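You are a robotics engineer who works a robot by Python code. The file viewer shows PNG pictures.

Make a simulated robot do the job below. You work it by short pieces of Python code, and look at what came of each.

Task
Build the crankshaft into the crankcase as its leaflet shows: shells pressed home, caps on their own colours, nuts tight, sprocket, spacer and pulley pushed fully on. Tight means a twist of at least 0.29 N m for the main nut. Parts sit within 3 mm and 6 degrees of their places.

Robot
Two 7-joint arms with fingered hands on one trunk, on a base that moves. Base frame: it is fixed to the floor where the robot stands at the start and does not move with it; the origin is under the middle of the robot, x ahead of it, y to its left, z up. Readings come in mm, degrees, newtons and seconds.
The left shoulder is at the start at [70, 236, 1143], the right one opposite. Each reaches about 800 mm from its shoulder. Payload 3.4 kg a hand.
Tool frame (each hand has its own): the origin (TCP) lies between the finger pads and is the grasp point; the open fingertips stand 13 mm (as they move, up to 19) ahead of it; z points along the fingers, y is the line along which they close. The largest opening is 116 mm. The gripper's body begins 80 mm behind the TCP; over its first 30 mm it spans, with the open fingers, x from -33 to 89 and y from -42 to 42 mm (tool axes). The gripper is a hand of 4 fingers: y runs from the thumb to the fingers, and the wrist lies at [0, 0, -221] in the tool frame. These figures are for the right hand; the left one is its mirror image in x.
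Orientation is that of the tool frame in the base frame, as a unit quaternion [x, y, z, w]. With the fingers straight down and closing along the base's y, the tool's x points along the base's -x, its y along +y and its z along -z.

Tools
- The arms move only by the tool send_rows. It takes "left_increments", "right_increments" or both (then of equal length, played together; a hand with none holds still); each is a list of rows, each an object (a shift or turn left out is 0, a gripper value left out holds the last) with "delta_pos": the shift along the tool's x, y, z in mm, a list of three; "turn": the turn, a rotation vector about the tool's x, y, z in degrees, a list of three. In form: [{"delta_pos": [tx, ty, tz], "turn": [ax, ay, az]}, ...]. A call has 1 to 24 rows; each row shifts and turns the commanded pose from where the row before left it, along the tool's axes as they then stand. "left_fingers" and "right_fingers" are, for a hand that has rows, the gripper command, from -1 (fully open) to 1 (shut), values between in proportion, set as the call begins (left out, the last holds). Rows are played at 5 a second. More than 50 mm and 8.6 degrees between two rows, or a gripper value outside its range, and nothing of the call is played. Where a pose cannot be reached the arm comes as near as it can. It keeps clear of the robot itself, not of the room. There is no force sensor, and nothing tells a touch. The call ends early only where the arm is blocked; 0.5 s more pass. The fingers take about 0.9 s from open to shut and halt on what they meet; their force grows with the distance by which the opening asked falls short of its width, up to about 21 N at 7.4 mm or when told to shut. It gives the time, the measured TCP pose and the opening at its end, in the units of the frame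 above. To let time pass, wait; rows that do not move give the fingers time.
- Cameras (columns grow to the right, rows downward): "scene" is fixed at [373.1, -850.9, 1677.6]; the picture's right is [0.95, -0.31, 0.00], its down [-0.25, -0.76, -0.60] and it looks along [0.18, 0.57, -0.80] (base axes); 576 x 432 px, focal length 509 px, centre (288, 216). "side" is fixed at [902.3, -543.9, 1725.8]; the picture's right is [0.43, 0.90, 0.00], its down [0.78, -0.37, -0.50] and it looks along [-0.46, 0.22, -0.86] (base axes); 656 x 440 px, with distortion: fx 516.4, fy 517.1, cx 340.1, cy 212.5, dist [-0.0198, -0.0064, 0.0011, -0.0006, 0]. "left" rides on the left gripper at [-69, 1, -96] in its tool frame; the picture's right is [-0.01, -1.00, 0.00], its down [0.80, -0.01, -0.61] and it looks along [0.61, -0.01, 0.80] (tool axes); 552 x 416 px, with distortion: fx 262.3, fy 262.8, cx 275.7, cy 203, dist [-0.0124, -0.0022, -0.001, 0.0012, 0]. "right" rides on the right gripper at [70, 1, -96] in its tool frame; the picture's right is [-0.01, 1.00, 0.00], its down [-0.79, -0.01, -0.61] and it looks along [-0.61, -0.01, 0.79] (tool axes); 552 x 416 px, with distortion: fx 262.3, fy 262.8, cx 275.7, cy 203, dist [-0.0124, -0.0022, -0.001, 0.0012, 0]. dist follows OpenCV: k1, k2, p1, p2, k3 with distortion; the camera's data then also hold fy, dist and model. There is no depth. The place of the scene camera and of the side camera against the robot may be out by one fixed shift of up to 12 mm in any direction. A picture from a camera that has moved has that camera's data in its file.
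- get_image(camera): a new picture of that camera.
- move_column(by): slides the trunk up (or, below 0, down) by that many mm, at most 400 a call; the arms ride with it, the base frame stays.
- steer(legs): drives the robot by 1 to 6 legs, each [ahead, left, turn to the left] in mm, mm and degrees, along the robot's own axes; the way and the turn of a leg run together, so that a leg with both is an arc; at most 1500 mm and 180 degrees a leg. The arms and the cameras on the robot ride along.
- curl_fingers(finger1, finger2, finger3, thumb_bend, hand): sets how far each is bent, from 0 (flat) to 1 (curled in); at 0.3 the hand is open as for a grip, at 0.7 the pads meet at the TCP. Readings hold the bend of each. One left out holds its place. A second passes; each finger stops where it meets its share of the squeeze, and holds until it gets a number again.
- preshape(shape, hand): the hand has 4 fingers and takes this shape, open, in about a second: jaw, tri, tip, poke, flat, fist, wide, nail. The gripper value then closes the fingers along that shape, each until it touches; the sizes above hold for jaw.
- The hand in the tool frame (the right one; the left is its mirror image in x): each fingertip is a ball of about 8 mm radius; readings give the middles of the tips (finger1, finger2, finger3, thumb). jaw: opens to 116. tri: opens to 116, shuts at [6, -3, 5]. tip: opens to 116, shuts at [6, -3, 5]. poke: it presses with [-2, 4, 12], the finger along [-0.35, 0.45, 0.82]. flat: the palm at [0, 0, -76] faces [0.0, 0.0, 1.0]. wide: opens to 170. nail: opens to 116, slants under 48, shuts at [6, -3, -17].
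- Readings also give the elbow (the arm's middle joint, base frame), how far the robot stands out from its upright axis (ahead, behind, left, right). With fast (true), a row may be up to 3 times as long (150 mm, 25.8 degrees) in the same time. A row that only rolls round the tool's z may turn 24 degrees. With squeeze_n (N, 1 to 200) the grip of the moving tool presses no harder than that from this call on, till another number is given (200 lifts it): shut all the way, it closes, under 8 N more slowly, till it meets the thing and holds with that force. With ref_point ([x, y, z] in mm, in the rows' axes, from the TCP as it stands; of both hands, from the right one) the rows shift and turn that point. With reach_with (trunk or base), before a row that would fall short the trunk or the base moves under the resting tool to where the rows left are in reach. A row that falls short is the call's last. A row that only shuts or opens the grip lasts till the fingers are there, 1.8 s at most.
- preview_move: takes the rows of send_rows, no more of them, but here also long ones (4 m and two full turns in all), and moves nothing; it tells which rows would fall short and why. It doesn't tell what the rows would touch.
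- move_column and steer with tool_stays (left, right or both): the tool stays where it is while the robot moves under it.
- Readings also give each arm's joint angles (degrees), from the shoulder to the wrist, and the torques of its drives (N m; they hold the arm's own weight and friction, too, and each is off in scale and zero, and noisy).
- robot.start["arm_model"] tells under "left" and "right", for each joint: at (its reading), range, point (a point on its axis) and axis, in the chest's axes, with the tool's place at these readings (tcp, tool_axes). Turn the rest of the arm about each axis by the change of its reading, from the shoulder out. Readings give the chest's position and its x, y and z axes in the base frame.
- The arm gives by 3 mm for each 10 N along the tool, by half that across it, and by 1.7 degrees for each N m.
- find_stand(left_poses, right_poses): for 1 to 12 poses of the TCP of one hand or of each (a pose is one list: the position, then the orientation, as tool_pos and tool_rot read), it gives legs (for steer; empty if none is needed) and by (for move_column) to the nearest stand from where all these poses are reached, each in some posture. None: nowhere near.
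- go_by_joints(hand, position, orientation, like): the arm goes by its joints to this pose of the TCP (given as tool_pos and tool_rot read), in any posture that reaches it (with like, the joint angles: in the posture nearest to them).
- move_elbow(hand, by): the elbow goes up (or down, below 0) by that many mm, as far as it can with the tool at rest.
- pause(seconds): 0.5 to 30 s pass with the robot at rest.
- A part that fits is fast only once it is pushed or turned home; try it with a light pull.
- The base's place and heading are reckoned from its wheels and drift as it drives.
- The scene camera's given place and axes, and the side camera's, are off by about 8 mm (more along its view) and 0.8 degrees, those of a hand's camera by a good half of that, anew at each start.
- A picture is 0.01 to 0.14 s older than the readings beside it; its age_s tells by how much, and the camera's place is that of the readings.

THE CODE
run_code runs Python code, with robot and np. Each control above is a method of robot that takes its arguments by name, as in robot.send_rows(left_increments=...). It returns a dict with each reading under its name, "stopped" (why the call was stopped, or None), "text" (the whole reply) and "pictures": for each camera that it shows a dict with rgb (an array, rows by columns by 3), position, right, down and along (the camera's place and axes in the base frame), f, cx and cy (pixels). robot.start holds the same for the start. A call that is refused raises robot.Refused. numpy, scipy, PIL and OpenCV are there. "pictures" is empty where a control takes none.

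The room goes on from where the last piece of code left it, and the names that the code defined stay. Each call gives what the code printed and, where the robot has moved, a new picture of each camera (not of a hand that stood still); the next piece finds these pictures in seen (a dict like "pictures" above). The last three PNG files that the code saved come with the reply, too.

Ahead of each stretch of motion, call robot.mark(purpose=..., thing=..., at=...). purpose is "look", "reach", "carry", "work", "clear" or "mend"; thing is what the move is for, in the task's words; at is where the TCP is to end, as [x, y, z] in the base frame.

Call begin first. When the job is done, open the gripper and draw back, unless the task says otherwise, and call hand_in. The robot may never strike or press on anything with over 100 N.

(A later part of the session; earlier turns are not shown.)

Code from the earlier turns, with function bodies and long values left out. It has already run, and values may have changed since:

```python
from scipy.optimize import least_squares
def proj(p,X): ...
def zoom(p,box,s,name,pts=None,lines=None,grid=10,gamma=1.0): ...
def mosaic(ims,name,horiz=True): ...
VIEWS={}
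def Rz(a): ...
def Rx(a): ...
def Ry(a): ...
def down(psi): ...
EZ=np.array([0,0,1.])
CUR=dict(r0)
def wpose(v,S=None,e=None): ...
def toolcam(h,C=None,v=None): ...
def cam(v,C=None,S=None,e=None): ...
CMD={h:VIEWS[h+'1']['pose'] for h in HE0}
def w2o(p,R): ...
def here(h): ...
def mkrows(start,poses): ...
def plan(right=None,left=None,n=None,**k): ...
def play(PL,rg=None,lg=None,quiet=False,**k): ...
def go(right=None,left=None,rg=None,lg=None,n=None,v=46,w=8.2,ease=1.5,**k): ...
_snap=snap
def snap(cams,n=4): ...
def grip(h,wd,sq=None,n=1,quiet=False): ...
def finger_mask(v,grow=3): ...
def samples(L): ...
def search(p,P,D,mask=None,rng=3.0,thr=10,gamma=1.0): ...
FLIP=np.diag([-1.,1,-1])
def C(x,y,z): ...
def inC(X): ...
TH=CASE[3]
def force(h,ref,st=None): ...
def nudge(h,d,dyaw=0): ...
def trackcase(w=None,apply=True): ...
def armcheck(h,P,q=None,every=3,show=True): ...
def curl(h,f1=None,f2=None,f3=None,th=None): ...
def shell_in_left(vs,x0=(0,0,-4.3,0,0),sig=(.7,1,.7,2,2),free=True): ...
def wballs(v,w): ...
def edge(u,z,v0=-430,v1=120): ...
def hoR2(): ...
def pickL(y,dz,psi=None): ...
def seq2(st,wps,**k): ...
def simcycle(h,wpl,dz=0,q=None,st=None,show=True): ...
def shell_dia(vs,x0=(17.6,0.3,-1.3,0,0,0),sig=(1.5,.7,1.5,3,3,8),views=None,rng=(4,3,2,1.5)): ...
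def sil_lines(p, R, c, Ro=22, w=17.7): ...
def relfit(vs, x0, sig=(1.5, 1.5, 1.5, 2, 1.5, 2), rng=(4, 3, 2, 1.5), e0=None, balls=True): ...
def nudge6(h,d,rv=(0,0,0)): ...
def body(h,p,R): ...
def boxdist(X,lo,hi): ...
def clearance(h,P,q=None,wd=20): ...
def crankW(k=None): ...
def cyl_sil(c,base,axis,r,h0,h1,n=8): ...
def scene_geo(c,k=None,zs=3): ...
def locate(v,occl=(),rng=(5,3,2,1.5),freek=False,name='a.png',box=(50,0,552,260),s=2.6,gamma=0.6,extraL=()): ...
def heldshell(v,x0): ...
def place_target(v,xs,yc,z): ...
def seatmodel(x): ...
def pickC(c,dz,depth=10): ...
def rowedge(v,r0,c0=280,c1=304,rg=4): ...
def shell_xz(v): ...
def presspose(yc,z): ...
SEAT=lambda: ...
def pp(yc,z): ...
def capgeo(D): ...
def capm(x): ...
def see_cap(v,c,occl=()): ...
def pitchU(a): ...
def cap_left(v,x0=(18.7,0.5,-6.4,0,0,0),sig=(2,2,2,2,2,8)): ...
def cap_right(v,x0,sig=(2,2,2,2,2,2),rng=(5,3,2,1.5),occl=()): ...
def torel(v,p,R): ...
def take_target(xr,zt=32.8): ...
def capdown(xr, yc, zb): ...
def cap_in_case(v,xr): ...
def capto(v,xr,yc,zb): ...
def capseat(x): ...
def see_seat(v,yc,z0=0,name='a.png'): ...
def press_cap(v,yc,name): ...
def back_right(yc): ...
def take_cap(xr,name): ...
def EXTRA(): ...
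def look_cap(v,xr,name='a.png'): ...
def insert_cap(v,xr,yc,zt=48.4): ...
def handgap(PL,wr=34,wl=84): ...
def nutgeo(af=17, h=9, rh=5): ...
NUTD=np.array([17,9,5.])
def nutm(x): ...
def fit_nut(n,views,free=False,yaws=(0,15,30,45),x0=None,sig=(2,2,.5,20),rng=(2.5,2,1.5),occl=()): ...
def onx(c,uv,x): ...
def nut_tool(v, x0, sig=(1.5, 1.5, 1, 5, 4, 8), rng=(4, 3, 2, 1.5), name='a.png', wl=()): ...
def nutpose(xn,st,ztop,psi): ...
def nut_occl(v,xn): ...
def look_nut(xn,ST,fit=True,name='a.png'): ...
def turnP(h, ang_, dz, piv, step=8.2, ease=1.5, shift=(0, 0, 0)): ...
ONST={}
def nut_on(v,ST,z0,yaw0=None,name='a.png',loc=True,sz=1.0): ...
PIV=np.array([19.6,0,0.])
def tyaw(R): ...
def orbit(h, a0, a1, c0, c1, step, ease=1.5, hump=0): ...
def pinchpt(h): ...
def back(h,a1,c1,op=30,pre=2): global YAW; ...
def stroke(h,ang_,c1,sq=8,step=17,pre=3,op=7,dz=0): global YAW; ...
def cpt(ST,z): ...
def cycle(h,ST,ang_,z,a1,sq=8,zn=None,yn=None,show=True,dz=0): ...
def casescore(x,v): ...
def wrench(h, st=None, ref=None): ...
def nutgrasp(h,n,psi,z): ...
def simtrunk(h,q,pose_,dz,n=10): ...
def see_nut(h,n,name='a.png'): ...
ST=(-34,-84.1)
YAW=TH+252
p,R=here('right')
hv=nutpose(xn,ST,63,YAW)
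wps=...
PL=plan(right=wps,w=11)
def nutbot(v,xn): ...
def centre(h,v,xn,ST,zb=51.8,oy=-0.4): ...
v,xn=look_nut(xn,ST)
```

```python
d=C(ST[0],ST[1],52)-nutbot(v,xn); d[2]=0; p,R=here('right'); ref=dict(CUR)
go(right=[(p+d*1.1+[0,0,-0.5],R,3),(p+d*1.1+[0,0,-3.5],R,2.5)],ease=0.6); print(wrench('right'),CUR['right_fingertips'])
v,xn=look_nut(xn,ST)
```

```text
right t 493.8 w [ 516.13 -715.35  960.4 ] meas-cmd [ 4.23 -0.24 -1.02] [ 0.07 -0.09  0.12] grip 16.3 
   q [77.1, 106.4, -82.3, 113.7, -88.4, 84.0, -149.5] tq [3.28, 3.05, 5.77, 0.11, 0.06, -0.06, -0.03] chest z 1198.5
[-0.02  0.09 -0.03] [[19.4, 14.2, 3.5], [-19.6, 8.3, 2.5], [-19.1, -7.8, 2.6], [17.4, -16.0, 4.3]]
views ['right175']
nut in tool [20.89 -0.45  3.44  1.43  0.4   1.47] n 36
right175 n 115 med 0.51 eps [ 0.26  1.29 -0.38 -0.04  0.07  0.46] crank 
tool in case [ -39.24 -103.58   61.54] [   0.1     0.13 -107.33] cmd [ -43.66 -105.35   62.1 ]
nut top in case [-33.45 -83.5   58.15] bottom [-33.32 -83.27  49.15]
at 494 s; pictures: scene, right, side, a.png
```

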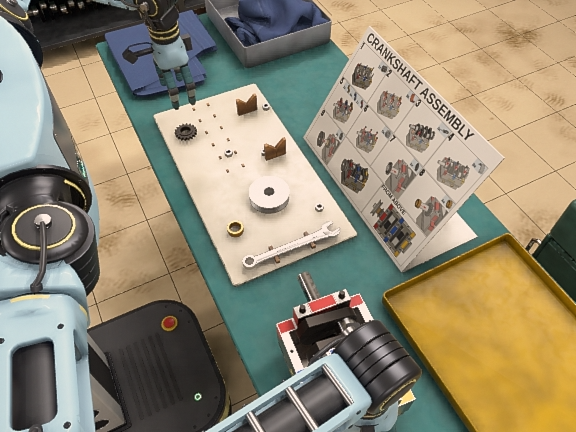

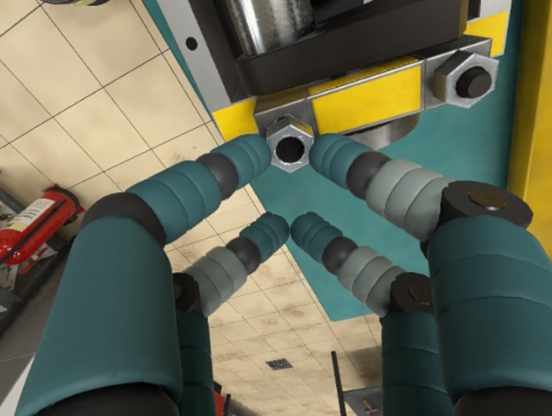

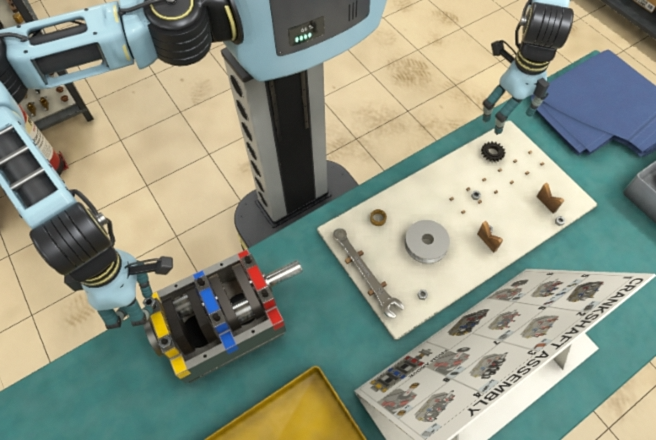

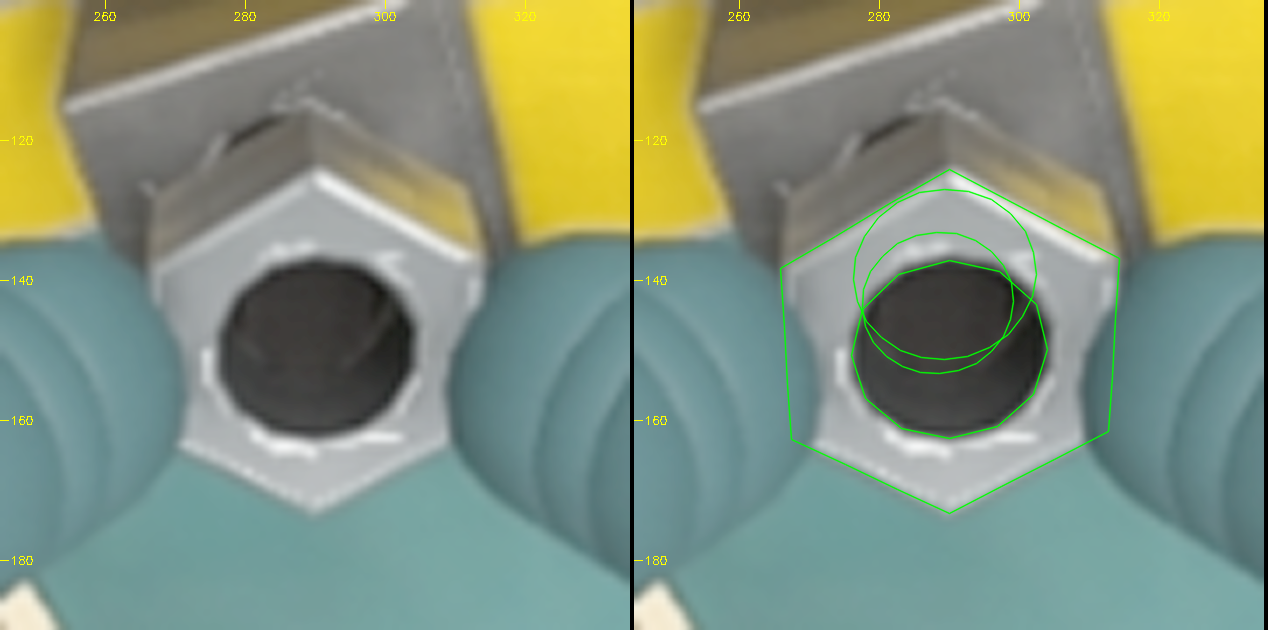

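```python
p,R=here('right'); d=Rz(TH)@np.array([-0.5,-0.3,0])
go(right=[(p+d+[0,0,-3],R,3),(p+d+[0,0,-10],R,3.5)],ease=0.6); print(wrench('right'),CUR['right_fingertips']); force('right',ref)
v=snap(['right'],2)[0]; zoom(cam(v),(245,100,335,190),7,'a.png',gamma=.6,grid=20)
```

```text
right t 495.0 w [ 514.21 -716.63  954.  ] meas-cmd [ 2.81 -1.21  2.58] [ 0.21 -0.27  0.05] grip 16.2 
   q [76.3, 106.5, -83.3, 113.7, -88.8, 82.3, -149.6] tq [2.2, 3.09, 4.41, 1.03, 0.33, 0.19, 0.02] chest z 1198.6
[0.33 0.19 0.02] [[19.4, 14.2, 3.5], [-19.6, 8.3, 2.5], [-19.1, -7.8, 2.6], [17.4, -16.0, 4.3]]
   push on the world F [-3.66  3.03 -3.8 ] M [-0.47 -0.54 -0.04]
views ['right176']
at 495 s; pictures: scene, right, side, a.png
```

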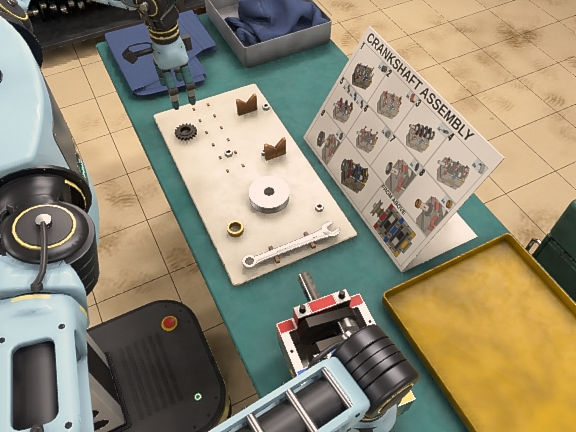

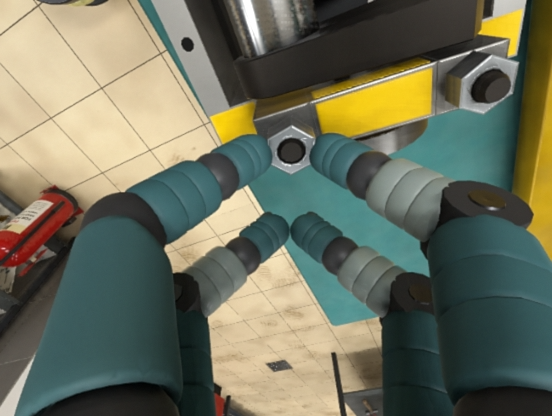

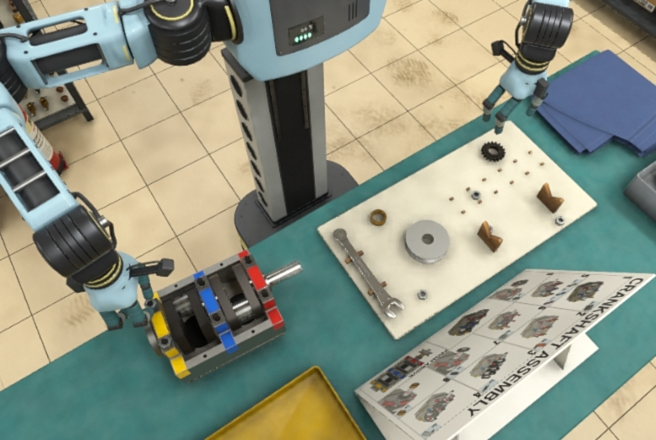

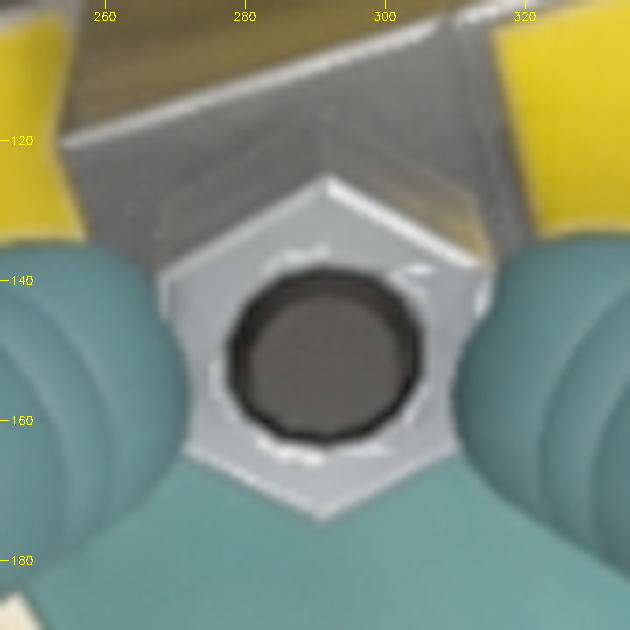

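```python
p,R=here('right'); BIAS=inC(p+R@[20.3,0,0])[:2]-ST; print(BIAS)
def twist(h,st=None,L=None):
    M=wrench(h,st); L=PIV[0]*(1 if h=='right' else -1) if L is None else L
    return M[2]+L/1000*M[0]/0.225
def cycle(h,ST,ang_,z,a1,sq=8,zn=None,yn=None,pre=3,op=9):
    c1=cpt(ST,z); stroke(h,ang_,c1,sq=sq,pre=pre,op=op); st=dict(CUR)
    back(h,a1,c1); print('twist at the stroke end %.2f'%twist(h,st),st[h+'_fingertips'])
    vs=snap([h,'side']); trackcase(vs[1]); return nut_on(vs[0],ST,zn,yn)
robot.mark(purpose='work',thing='second main nut',at=[float(x) for x in CMD['right'][0]])
x,d=cycle('right',ST,300,52,YAW+4,sq=5,zn=47.9,pre=0,op=7)
```

```text
[-3.88 -2.24]
right t 499.6 w [ 535.1  -709.49  950.9 ] meas-cmd [ 4.58  0.17 -0.42] [ 0.3   0.13 -0.12] grip 13.6 
   q [77.3, 102.1, -83.6, 110.4, -89.2, 83.3, 151.5] tq [4.07, 3.69, 5.89, 0.09, 0.11, 0.37, 0.01] chest z 1198.8
right t 504.3 w [ 514.21 -716.83  952.2 ] meas-cmd [ 1.3  -1.8   0.88] [0.03 0.32 0.2 ] grip 30.5 
   q [75.2, 106.0, -82.3, 113.4, -88.7, 82.6, -153.5] tq [4.19, 2.79, 6.11, -0.21, 0.07, 0.08, -0.02] chest z 1198.3
twist at the stroke end 0.03 [[19.4, 14.2, 3.5], [-19.6, 8.3, 2.5], [-19.1, -7.8, 2.6], [17.7, -14.7, 4.7]]
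views ['right177', 'side177']
case moved [ 0.17 -2.71 -0.    0.04]
right177 n 115 med 0.57 eps [ 1.36 -0.59 -0.48 -0.1   0.08  0.41] crank 
tool in case [ -39.76 -103.82   52.63] [  -0.35    0.29 -103.38] cmd [ -42.72 -102.61   52.  ]
nut on stud: off 0.14 -0.63 top 47.91 yaw 19.5 (score 31); in tool [19.95  1.36  4.68] turn in the tool 2.8
at 504 s; pictures: scene, right, side, a.png
```

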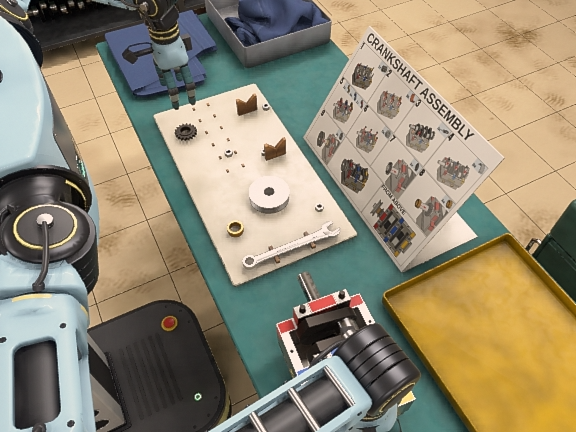

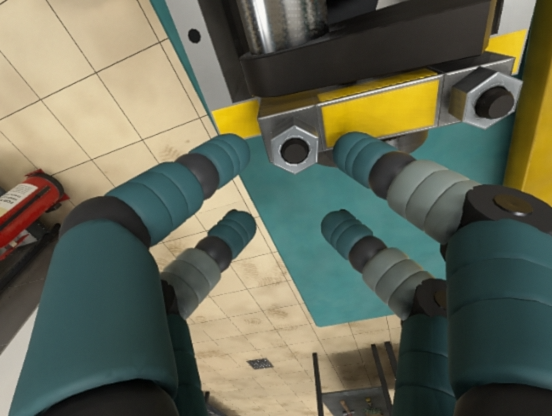

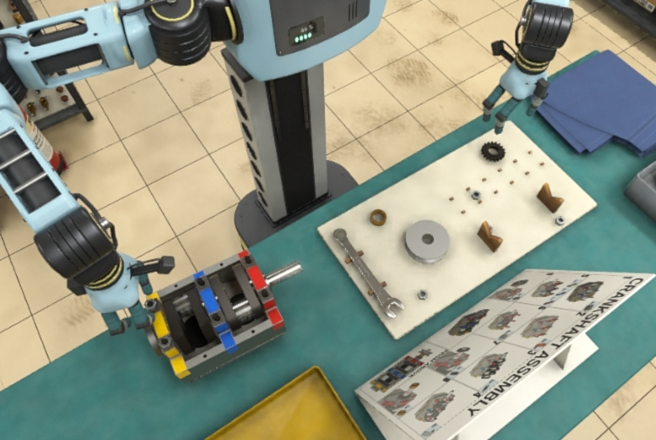

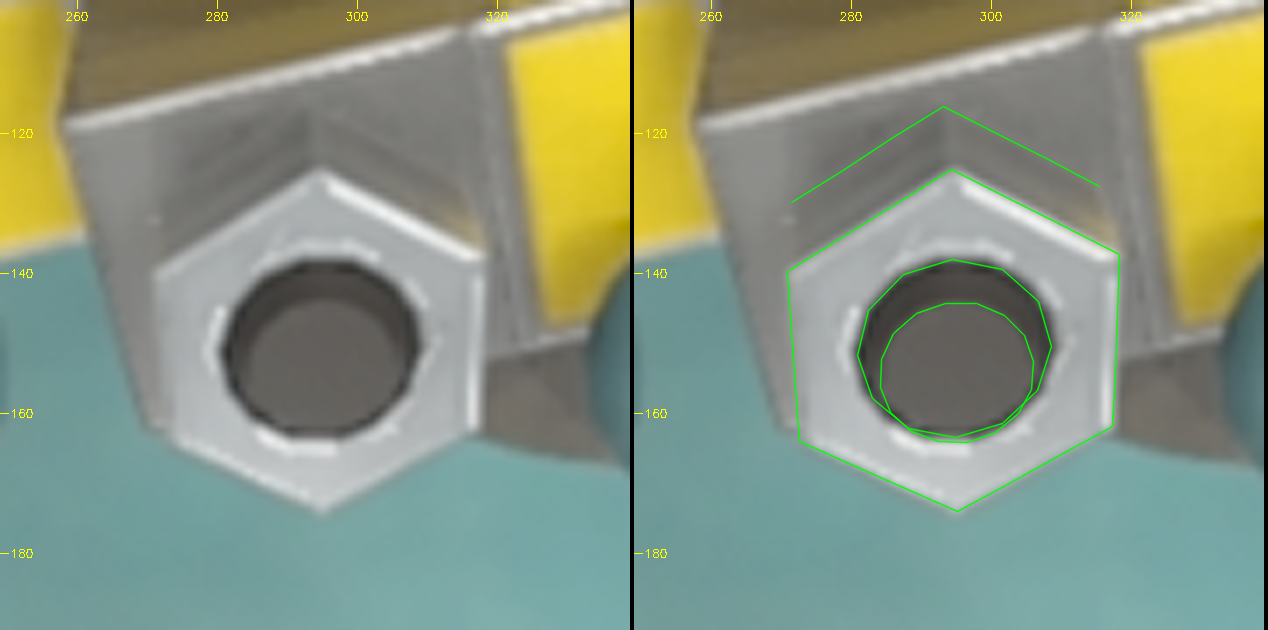

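```python
def rebias(h,ST,d,k=0.7):
    global BIAS
    p,R=here(h); piv=PIV*(1 if h=='right' else -1); e=np.array(d,float)-piv; e[2]=0
    BIAS=inC(p+R@(piv+k*e))[:2]-ST; print('bias',BIAS)
rebias('right',ST,d)
x,d=cycle('right',ST,300,50.6,YAW+5,zn=46.7)
rebias('right',ST,d,0.5)
```

```text
bias [-2.99  0.51]
right t 510.3 w [ 536.31 -708.81  949.6 ] meas-cmd [ 3.89 -0.21 -0.32] [ 0.08  0.22 -0.06] grip 13.1 
   q [73.5, 101.6, -80.5, 110.4, -89.1, 82.8, 148.1] tq [3.05, 2.11, 4.56, 1.22, 0.93, -0.01, 0.11] chest z 1198.2
right t 515.0 w [ 518.02 -723.68  948.1 ] meas-cmd [ 2.53 -8.44 -1.82] [ 0.01  0.16 -0.57] grip 30.4 
   q [75.6, 105.5, -83.3, 112.3, -89.3, 82.1, -158.3] tq [3.99, -3.41, 5.51, 6.06, 3.52, -1.04, -0.36] chest z 1199.9
twist at the stroke end 0.07 [[18.7, 14.0, 3.8], [-19.7, 6.9, 0.4], [-19.2, -5.8, 1.6], [19.3, -13.8, 3.9]]
views ['right178', 'side178']
case moved [ 0.09  3.29 -0.    0.24]
right178 n 112 med 0.55 eps [ 0.96  0.19 -1.37 -0.11  0.1   0.48] crank 
tool in case [ -37.76 -112.83   47.83] [ -0.33   0.1  -99.31] cmd [ -40.77 -106.06   50.6 ]
nut on stud: off 0.25 -0.59 top 46.60 yaw 19.5 (score 26); in tool [28.42 -0.59  1.16] turn in the tool -1.2
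bias [-3.2   1.78]
at 516 s; pictures: scene, right, side, a.png
```

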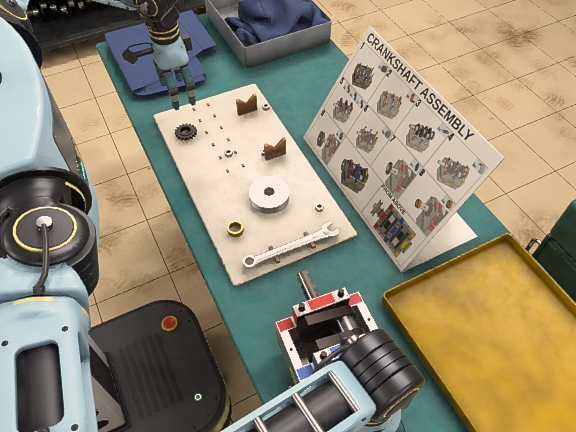

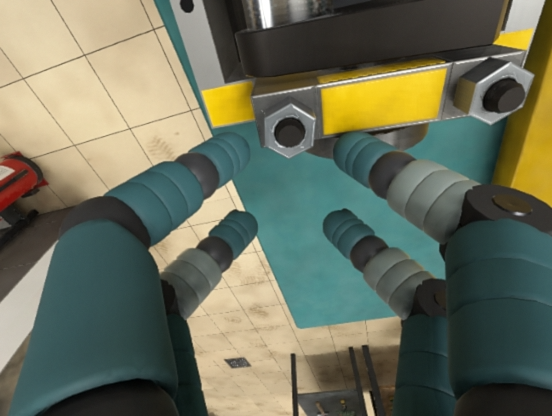

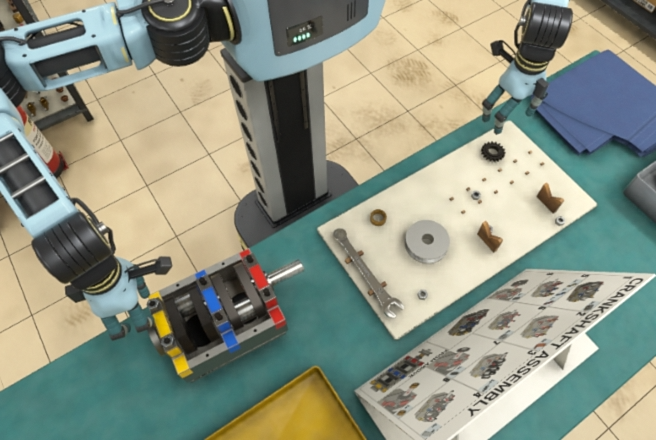

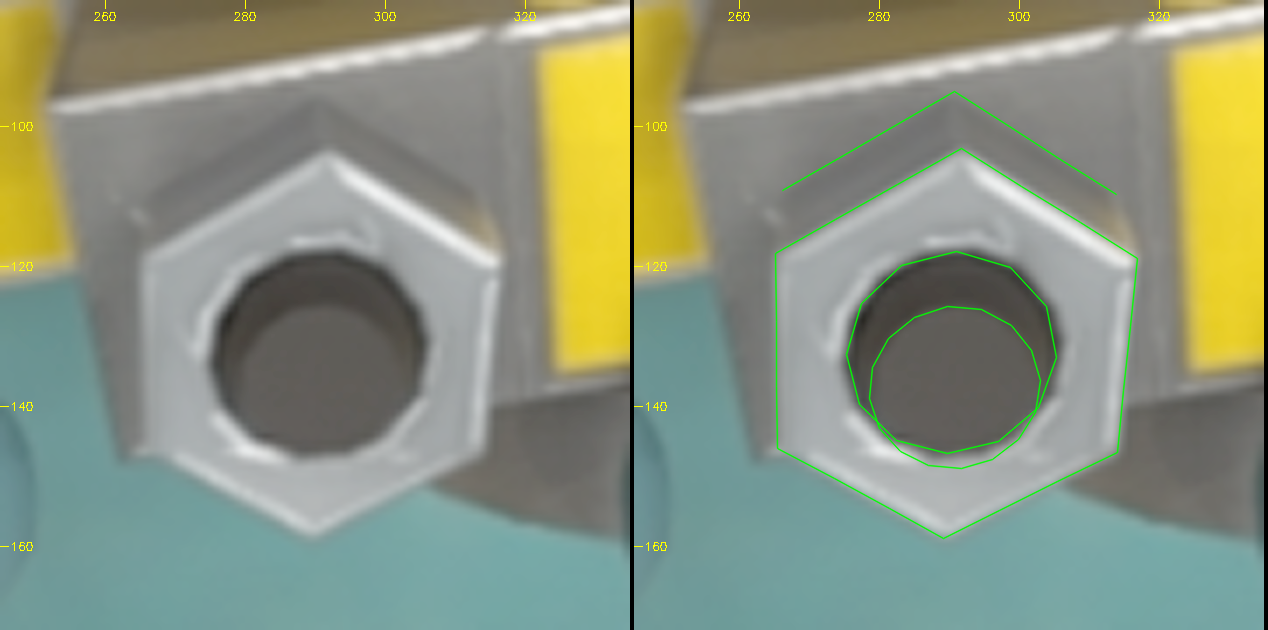

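```python
force('right',VIEWS['right177']['state']); print(CUR['right_fingertips'])
robot.mark(purpose='mend',thing='second main nut',at=[float(x) for x in CMD['right'][0]+[0,0,4]])
p,R=here('right'); go(right=[(p+[0,-3,6],R,6),(p+[0,1,3.5],R,4)]); print(wrench('right'))
vs=snap(['right','side']); trackcase(vs[1]); x,d=nut_on(vs[0],ST,46.6,19.5)
```

```text
push on the world F [-1.44 17.8  -2.08] M [-0.24 -0.42  0.34]
[[18.7, 24.2, 5.0], [-19.0, 23.8, 5.2], [-19.1, -22.6, 4.6], [19.1, -22.9, 5.4]]
right t 517.2 w [ 518.74 -714.09  952.1 ] meas-cmd [ 3.14  0.16 -1.32] [0.34 0.31 0.4 ] grip 30.4 
   q [78.7, 105.3, -85.1, 112.9, -89.2, 83.3, -158.4] tq [4.32, 3.17, 5.9, 0.09, 0.13, -0.02, 0.01] chest z 1198.6
[0.03 0.13 0.01]
views ['right179', 'side179']
case moved [-0.33  2.05 -0.    0.07]
right179 n 121 med 0.49 eps [ 1.33 -0.43 -0.4  -0.08  0.08  0.55] crank 
tool in case [ -36.88 -106.81   52.47] [ -0.01   0.58 -98.45] cmd [ -40.64 -107.08   54.1 ]
nut on stud: off 0.28 -0.63 top 46.87 yaw 20.2 (score 29); in tool [22.27 -0.08  5.74] turn in the tool -1.3
at 517 s; pictures: scene, right, side, a.png
```

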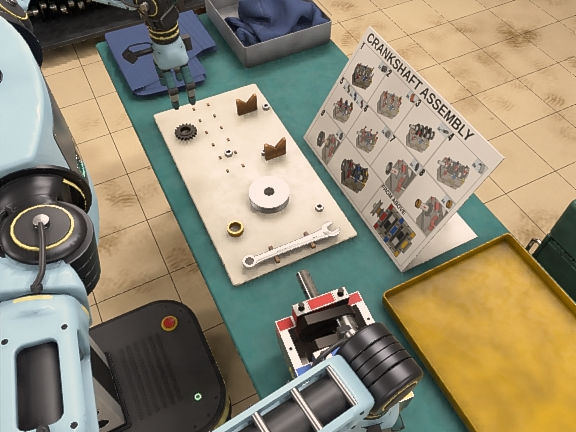

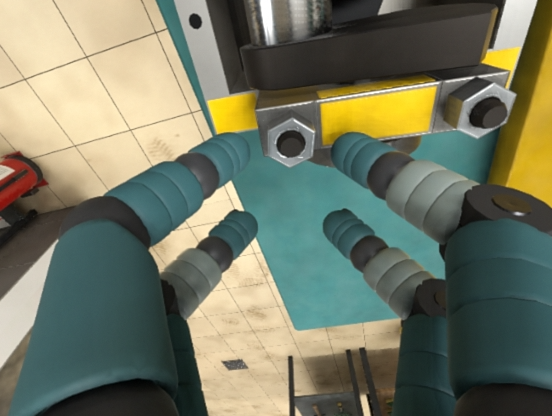

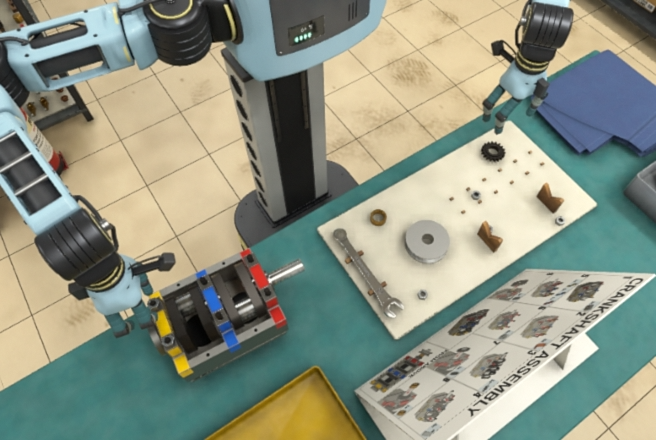

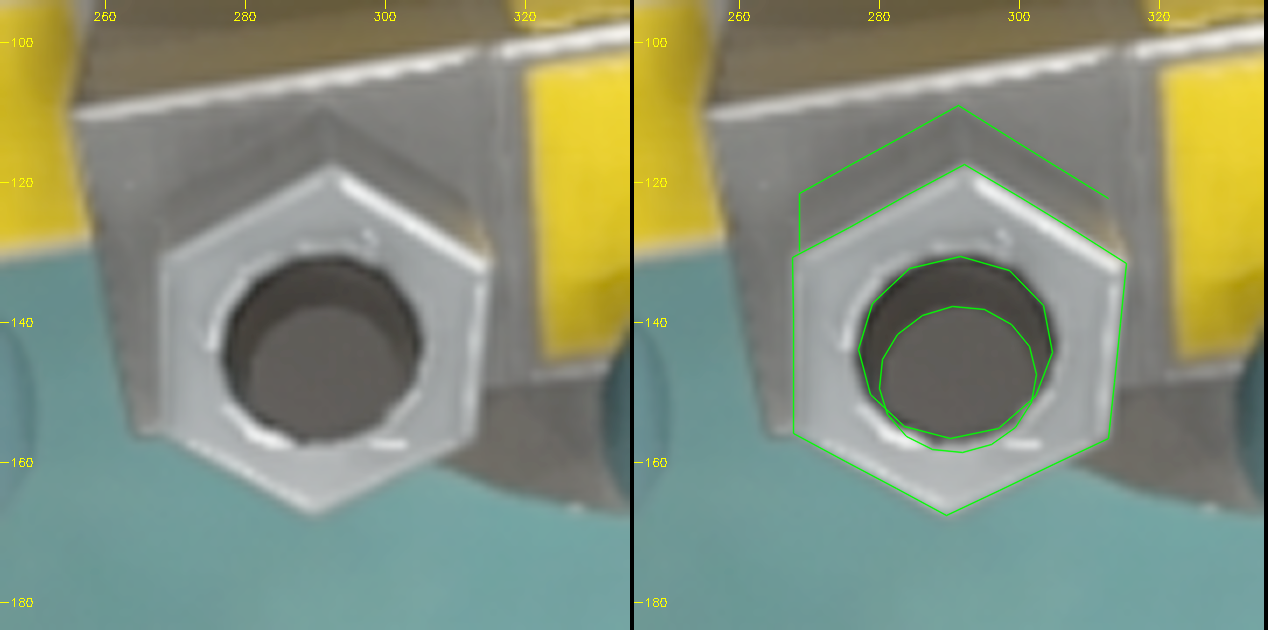

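```python
def back(h,a1,c1,op=30,pre=2):
    global YAW
    p,R=here(h); c0=pinchpt(h); up=c0.copy(); up[2]=c1[2]+3
    P=([CMD[h],w2o(p+(up-c0),R)] if pre else [w2o(p+(up-c0),R)])+orbit(h,YAW,a1,up,c1+3*EZ,24); YAW=a1
    return play({h:P},fast=True,**{h[0]+'g':op})
def stroke(h,ang_,c1,sq=8,step=17,pre=3,op=9,dz=0):
    global YAW
    p,R=here(h); c0=pinchpt(h); P=[w2o(p+(c1-c0),R)]*pre
    P+=orbit(h,YAW,YAW-ang_,c1 if pre else c0,c1+EZ*dz,step); YAW-=ang_
    return play({h:P},fast=True,squeeze_n=sq,**{h[0]+'g':op})
rebias('right',ST,d,0.8)
robot.mark(purpose='work',thing='second main nut',at=[float(x) for x in CMD['right'][0]])
x,d=cycle('right',ST,300,50.9,YAW+2,zn=45.5)
```

```text
bias [-3.17 -1.52]
right t 522.4 w [ 534.97 -703.99  949.2 ] meas-cmd [ 1.33  0.1  -1.02] [0.29 0.15 0.27] grip 13.9 
   q [80.1, 101.3, -86.8, 111.0, -90.3, 83.2, 143.7] tq [4.25, 3.73, 5.74, -0.74, -0.43, 0.14, -0.03] chest z 1200.2
right t 527.1 w [ 518.26 -712.78  952.4 ] meas-cmd [ 1.83 -0.62 -0.82] [0.25 0.24 0.43] grip 29.7 
   q [80.2, 105.2, -86.6, 113.1, -89.8, 83.5, -160.3] tq [4.37, 2.9, 5.79, 0.5, 0.02, -0.01, -0.02] chest z 1200.6
twist at the stroke end 0.00 [[19.6, 15.2, 4.0], [-18.9, 5.7, 1.7], [-18.6, -5.5, 0.5], [17.7, -12.8, 3.5]]
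views ['right180', 'side180']
case moved [ 0.    0.04 -0.    0.04]
right180 n 120 med 0.68 eps [ 1.57 -0.47 -1.45 -0.16  0.07  0.09] crank 
tool in case [ -37.04 -105.99   52.08] [ -0.15   0.29 -96.82] cmd [ -39.76 -105.07   53.9 ]
nut on stud: off 0.12 -0.56 top 45.50 yaw 26.5 (score 26); in tool [21.55  0.63  6.61] turn in the tool 3.3
at 527 s; pictures: scene, side, a.png
```

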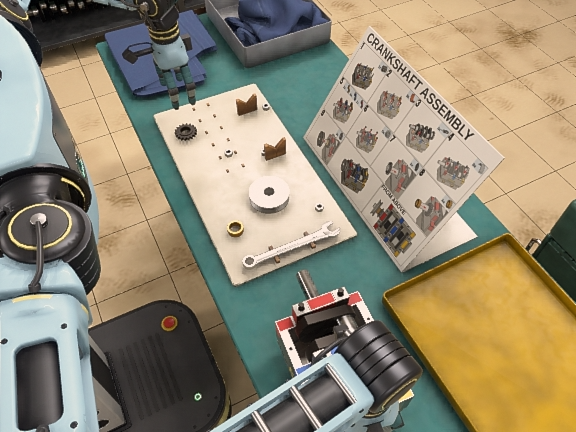

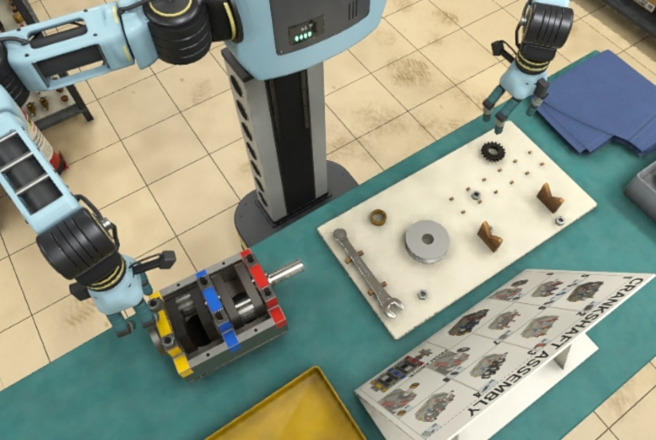

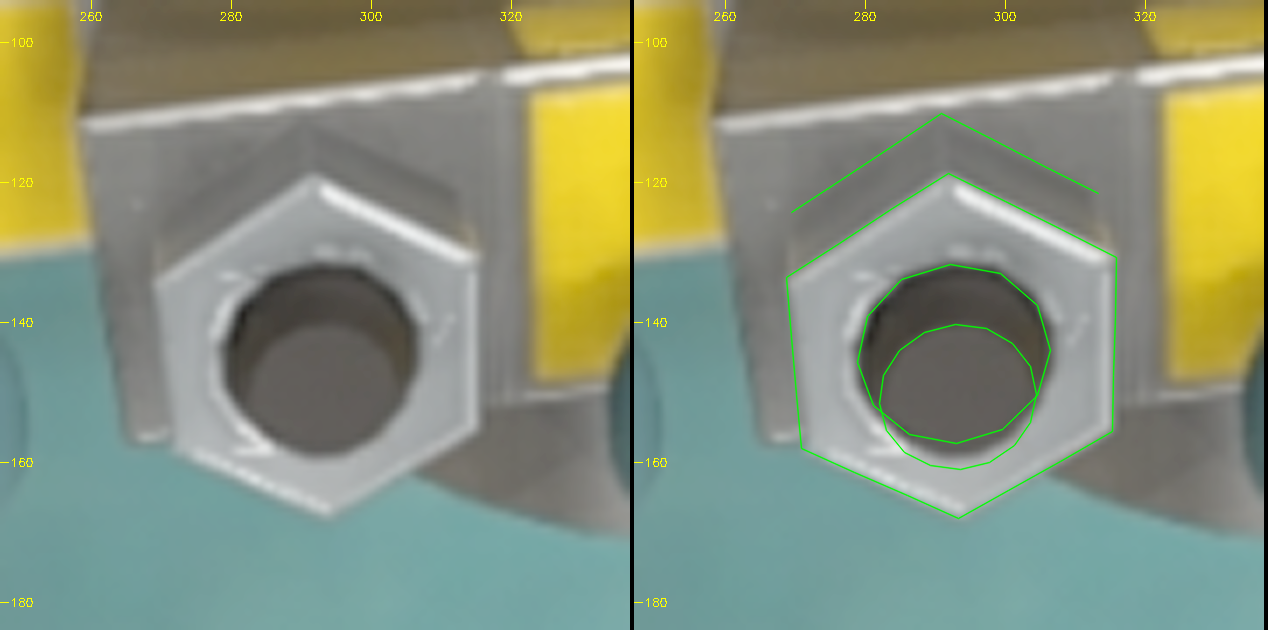

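```python
def nut_tool2(h,v,x0,sig=(1.5,1.5,1,8,.3,.3),rng=(4,2,1.5)):
    L0,P0=nutgeo(*NUTD); L0=L0[0:18:3]+[L0[18]]; x0=np.array(x0,float); sig=np.array(sig,float); x=x0.copy(); c=toolcam(h,v=v); c['rgb']=VIEWS[v]['pic']['rgb']; P0,D0=samples(L0); fm=finger_mask(v,1)
    def m(x): R=FLIP@Ry(x[5])@Rx(x[4])@Rz(x[3]); return P0@R.T+x[:3],D0@R.T
    for rg in rng:
        P,D=m(x); i,u,n=search(c,P,D,fm,rg,8,0.8)
        def res(z):
            r=((proj(c,m(z)[0][i])-u)*n).sum(1)/0.6; return np.r_[np.sign(r)*np.sqrt(np.log1p(r**2)),(z-x0)/sig]
        x=least_squares(res,x,x_scale=sig).x
    return x
def seat(h,ST,first,z,maxsteps=8,sq=10,lag0=0):
    c1=cpt(ST,z); s=1 if h=='right' else -1; W=[]; x=np.array([19.8*s,0,5,4+lag0,0,0.])
    for k in range(maxsteps+1):
        stroke(h,first if k==0 else 14,c1,sq=sq,pre=3 if k==0 else 0,op=8,step=17 if k==0 else 14)
        T=twist(h); w=_snap([h],1)[0]; x=nut_tool2(h,w,np.r_[19.8*s,0,5,x[3]+2,0,0]); W.append(w); print('   yaw %.0f twist %.2f nut in tool'%(YAW-TH,T),x[:4])
        if T>0.2 or x[3]>13 or abs(abs(x[0])-19.8)>2.5: break
    p,R=here(h); play({h:[CMD[h],w2o(p+EZ*2,R),w2o(p+EZ*5,R)]},**{h[0]+'g':30})
    mosaic([zoom(cam(w),(240,100,340,200) if h=='right' else (212,100,312,200),3,None,gamma=.6,grid=20) for w in W[-4:]],'b.png')
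    vs=snap([h,'side']); trackcase(vs[1]); return nut_on(vs[0],ST,44.8,None)
for w,y in (('right164',2),('right165',12),('right162',3)): print(nut_tool2('right',w,[19.8,0,5,y,0,0]))
rebias('right',ST,d,0.5); print(YAW-TH)
```

```text
[19.8  -0.09  4.55  0.5  -0.01 -0.02]
[19.46 -0.12  4.79 13.81 -0.02  0.  ]
[19.65  0.21  4.92  4.17 -0.01 -0.  ]
bias [-2.8 -0.6]
262.61172221597735
at 527 s; pictures: none, as the robot has not moved
```

```python
x,d=seat('right',ST,172,50.7)
```

```text
right t 531.0 w [ 519.63 -667.89  950.4 ] meas-cmd [2.82 4.22 0.38] [0.24 0.09 0.13] grip 10.9 
   q [79.7, 102.7, -86.5, 118.9, -90.8, 83.1, 20.3] tq [4.77, 4.9, 7.38, -2.95, -2.1, 0.55, 0.03] chest z 1199.0
views ['right181']
   yaw 91 twist 0.05 nut in tool [19.89  1.26  4.65  8.77]
right t 532.1 w [ 525.12 -668.36  948.9 ] meas-cmd [ 3.55  4.   -1.12] [0.17 0.15 0.1 ] grip 10.9 
   q [78.9, 101.7, -85.7, 117.8, -90.7, 82.9, 34.2] tq [3.71, 5.72, 5.54, -1.97, -1.53, 0.85, 0.05] chest z 1199.1
views ['right182']
   yaw 77 twist 0.06 nut in tool [20.17  1.05  4.96  9.16]
right t 533.0 w [ 530.09 -670.93  949.8 ] meas-cmd [ 3.96  2.83 -0.22] [ 0.16 -0.03  0.44] grip 10.9 
   q [78.2, 100.9, -84.9, 116.9, -90.8, 83.0, 47.9] tq [3.29, 5.34, 5.24, -1.6, -1.16, 1.4, 0.07] chest z 1199.4
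views ['right183']
   yaw 63 twist 0.06 nut in tool [20.33  0.62  5.18  3.84]
right t 534.1 w [ 536.08 -672.    951.3 ] meas-cmd [5.83 4.23 1.28] [ 0.41 -0.31  0.42] grip 10.5 
   q [77.6, 100.4, -84.1, 115.6, -90.5, 82.7, 61.2] tq [3.35, 6.2, 5.31, -1.31, -0.78, 1.47, 0.08] chest z 1199.9
views ['right184']
   yaw 49 twist 0.08 nut in tool [20.25  0.78  5.24  5.26]
right t 535.2 w [ 538.91 -677.44  950.5 ] meas-cmd [5.31 2.16 0.48] [ 0.22 -0.29  0.44] grip 10.3 
   q [76.8, 99.9, -83.3, 114.4, -90.4, 82.8, 74.4] tq [2.89, 6.35, 4.37, -0.55, -0.35, 1.86, 0.09] chest z 1200.0
views ['right185']
   yaw 35 twist 0.08 nut in tool [20.38  0.09  5.57 -0.76]
right t 536.3 w [ 541.65 -682.07  950.  ] meas-cmd [ 5.59  1.62 -0.02] [ 0.3  -0.29  0.36] grip 11.2 
   q [76.1, 99.6, -82.6, 113.3, -90.2, 82.7, 87.7] tq [3.16, 6.27, 4.14, -0.06, 0.18, 1.96, 0.11] chest z 1199.9
views ['right186']
   yaw 21 twist 0.09 nut in tool [20.27  0.14  4.96  2.85]
right t 537.4 w [ 543.59 -686.6   949.3 ] meas-cmd [ 6.12  1.67 -0.72] [ 0.16 -0.45  0.55] grip 11.3 
   q [75.3, 99.8, -81.9, 112.5, -90.2, 82.6, 100.6] tq [1.95, 6.34, 3.19, 0.89, 0.74, 2.38, 0.17] chest z 1200.3
views ['right187']
   yaw 7 twist 0.15 nut in tool [20.07  0.17  5.27  6.61]
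right t 538.6 w [ 545.2  -693.82  949.5 ] meas-cmd [ 7.51 -0.76 -0.52] [-0.01 -0.23  0.43] grip 10.7 
   q [77.2, 99.8, -83.3, 111.7, -90.4, 83.2, 113.8] tq [1.27, 4.72, 2.63, 1.82, 1.25, 2.74, 0.19] chest z 1197.6
views ['right188']
   yaw -7 twist 0.19 nut in tool [20.54 -0.02  5.19  8.39]
right t 539.7 w [ 544.64 -698.51  947.  ] meas-cmd [ 7.85 -0.76 -3.02] [ 0.04 -0.47  0.27] grip 10.4 
   q [76.4, 100.3, -82.7, 111.2, -90.2, 82.8, 126.9] tq [0.27, 4.84, 1.29, 3.27, 2.22, 2.94, 0.21] chest z 1200.0
views ['right189']
   yaw -21 twist 0.21 nut in tool [21.33 -0.38  5.16  4.55]
right t 541.8 w [ 540.13 -699.26  953.7 ] meas-cmd [ 3.35 -1.56 -1.32] [ 0.1  -0.13  0.27] grip 31.2 
   q [76.5, 100.4, -82.2, 111.2, -89.7, 83.8, 126.9] tq [5.22, 3.03, 6.21, 0.34, 0.05, 0.08, 0.02] chest z 1199.0
views ['right190', 'side190']
case moved [ 0.1  -0.09 -0.    0.07]
right190 n 242 med 0.55 eps [ 0.56  1.18 -1.24 -0.14 -0.04  0.22] crank 
tool in case [-14.8  -91.51  53.8 ] [ -0.    -0.1  -20.96] cmd [-18.76 -91.73  55.7 ]
nut on stud: off -0.23 -0.36 top 45.13 yaw 36.6 (score 25); in tool [20.68 -0.37  8.63] turn in the tool -2.4
at 542 s; pictures: scene, right, side, b.png, a.png
```

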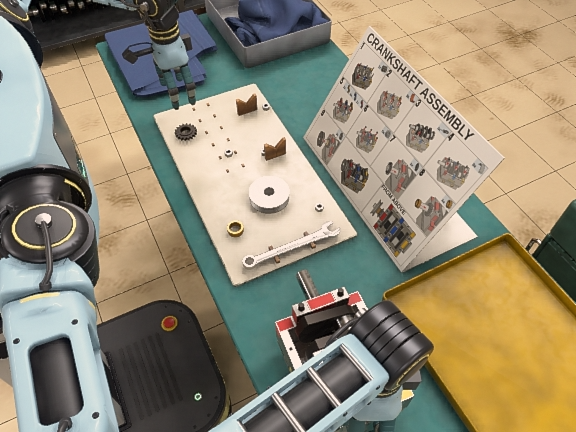

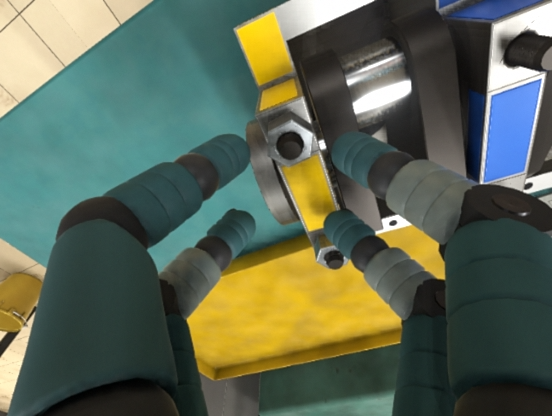

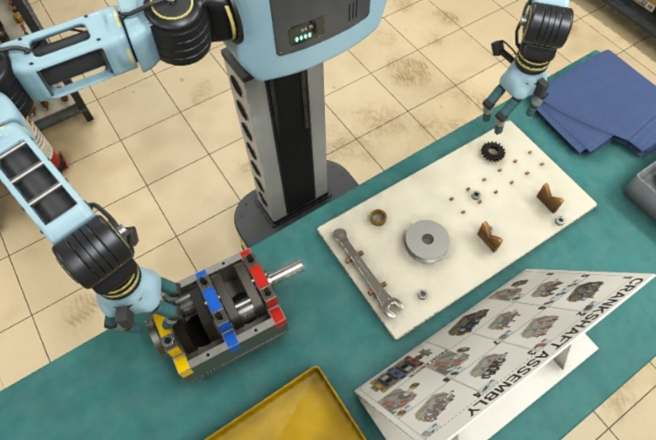

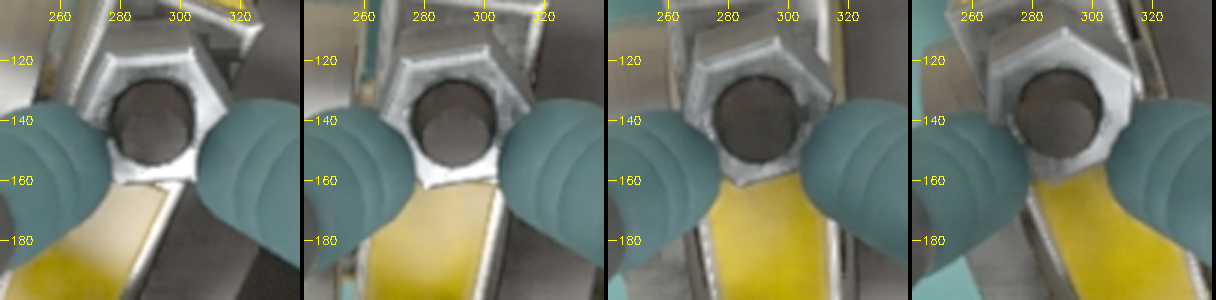

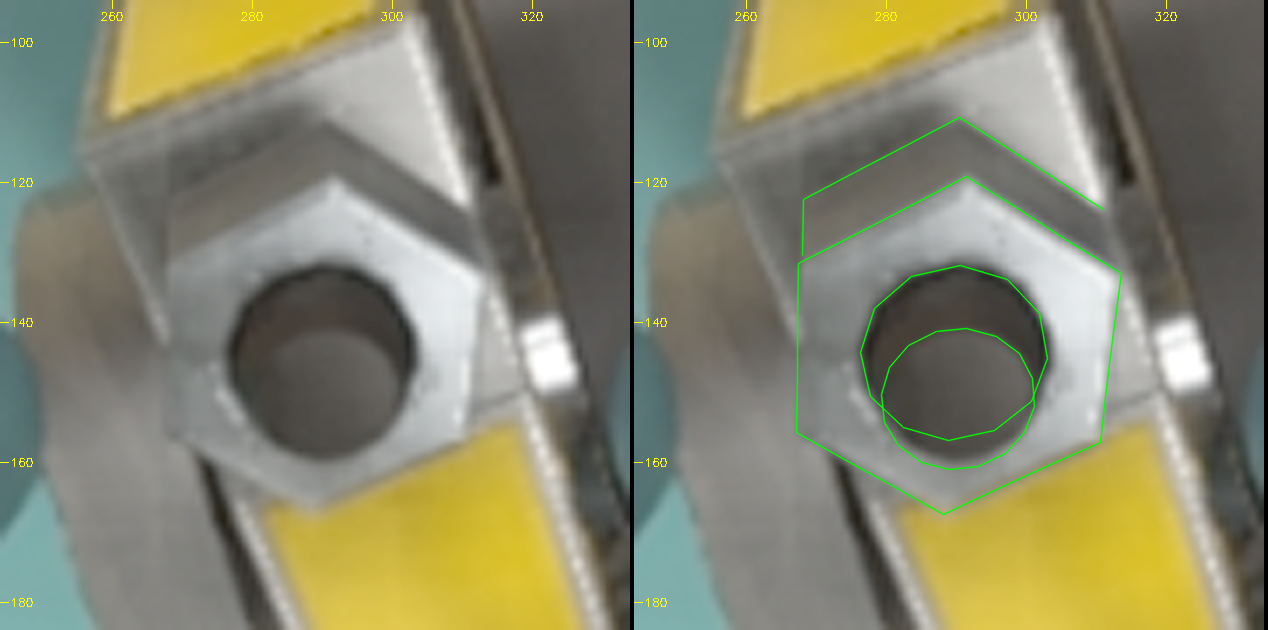

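```python
ims=[zoom(cam('right%d'%k),(245,100,335,190),3.4,None,gamma=.6,grid=20) for k in range(181,189)]
mosaic([mosaic(ims[:4],None),mosaic(ims[4:],None)],'a.png',horiz=False)
for k in range(181,190):
    v='right%d'%k; st=VIEWS[v]['state']; x,d=nut_on(v,ST,45,None,name=None); print('   ->',k,'yaw %.1f'%x[3],'twist %.2f'%twist('right',st,d[0]),wrench('right',st))
```

```text
right181 n 237 med 0.51 eps [ 0.38  0.56 -0.81 -0.09 -0.06  0.28] crank 
Traceback (most recent call last):
  File "code223", line 4, in <module>
    v='right%d'%k; st=VIEWS[v]['state']; x,d=nut_on(v,ST,45,None,name=None); print('   ->',k,'yaw %.1f'%x[3],'twist %.2f'%twist('right',st,d[0]),wrench('right',st))
                                             ~~~~~~^^^^^^^^^^^^^^^^^^^^^^^^
  File "code198", line 8, in nut_on
    locate(v,oc,name=None)
    ~~~~~~^^^^^^^^^^^^^^^^
  File "code126", line 24, in locate
    print(v,'n',len(i),'med %.2f'%np.median(np.abs(r)),'eps',e,'crank',k if freek else ''); tic(v)
                                                                                            ~~~^^^
  File "code35", line 10, in tic
    tp,tR=wpose(v); print('tool in case',inC(tp),Rot.from_matrix(tR@down(TH).T).as_rotvec(degrees=True),'cmd',inC(o2w(*VIEWS[v]['cmd'])[0]))
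                                                                                                                       ~~~~~~~~^^^^^^^
KeyError: 'cmd'
at 542 s; pictures: a.png
```

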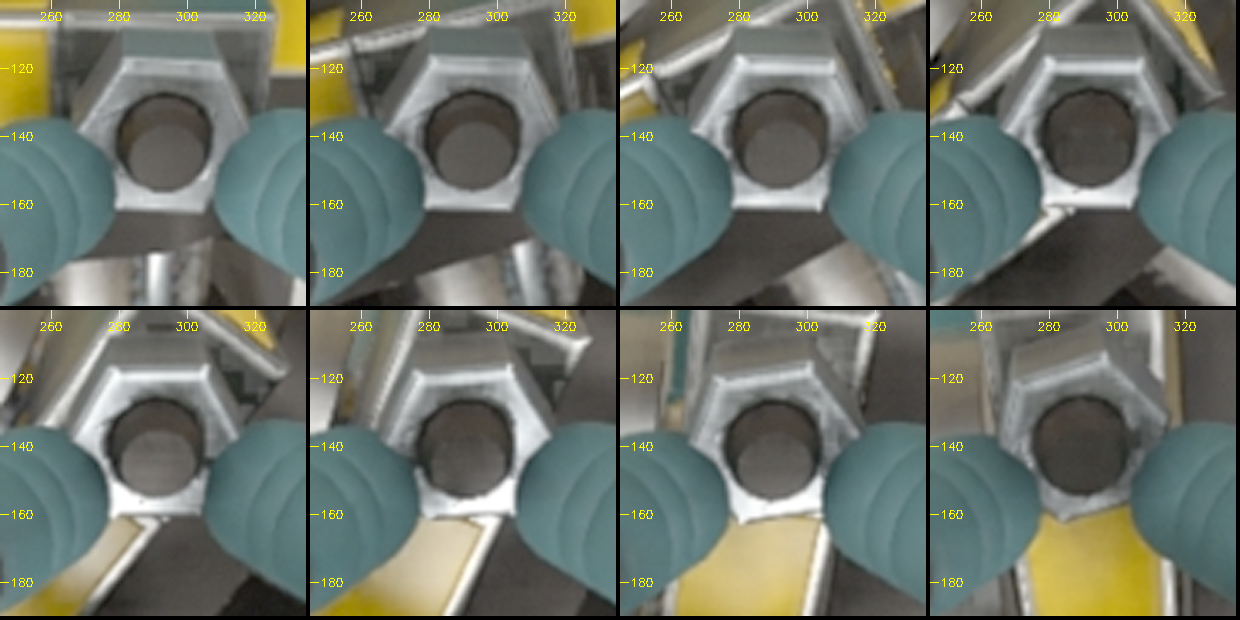

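```python
ONST[ST]=(44.8,36.6); PIV=np.array([18.9,0,0.])
p,R=here('right'); g=nutgrasp('right','nut2',114.8,824)
wps=[(p+[0,0,14],R,14),(p+[15,25,55],Rz(12)@R),(np.array([600,-430,1000.]),down(60)),(g[0]+[-5,-25,75],down(108)),(g[0]+[0,0,20],g[1]),(g[0],g[1],20)]
PL=plan(right=wps); clearance('right',PL['right'])
print(robot.preview_move(right_increments=mkrows(CMD['right'],PL['right'][:23]+[w2o(g[0]-[0,0,23],g[1])]))['text'][:300])
robot.mark(purpose='reach',thing='third main nut',at=[float(x) for x in w2o(*g)[0]])
play(PL,rg=28,squeeze_n=5)
x,d,dy=see_nut('right','nut2')
```

```text
right 21 case clearance 75 lowest 891 end q [  72   11  -91   64 -105   79   38] margin J6 18
every row is in reach
right fingertips at the last pose, as now bent (base frame): [[630.0, -251.0, 796.0], [613.0, -217.0, 796.0], [654.0, -197.0, 796.0], [671.0, -230.0, 797.0]]
right t 547.5 w [ 644.02 -229.04  825.  ] meas-cmd [1.02 0.4  1.  ] [0.12 0.19 0.21] grip 27.0 
   q [72.9, 11.0, -92.3, 64.6, -103.0, 77.7, 38.6] tq [14.32, -0.9, 5.29, 1.23, 0.09, 0.07, -0.01] chest z 1198.7
views ['right191']
nut [ 650.19 -247.    799.5    53.49] in tool [19.48  2.92 26.48] turn -1.5
at 548 s; pictures: scene, right, side, a.png
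```

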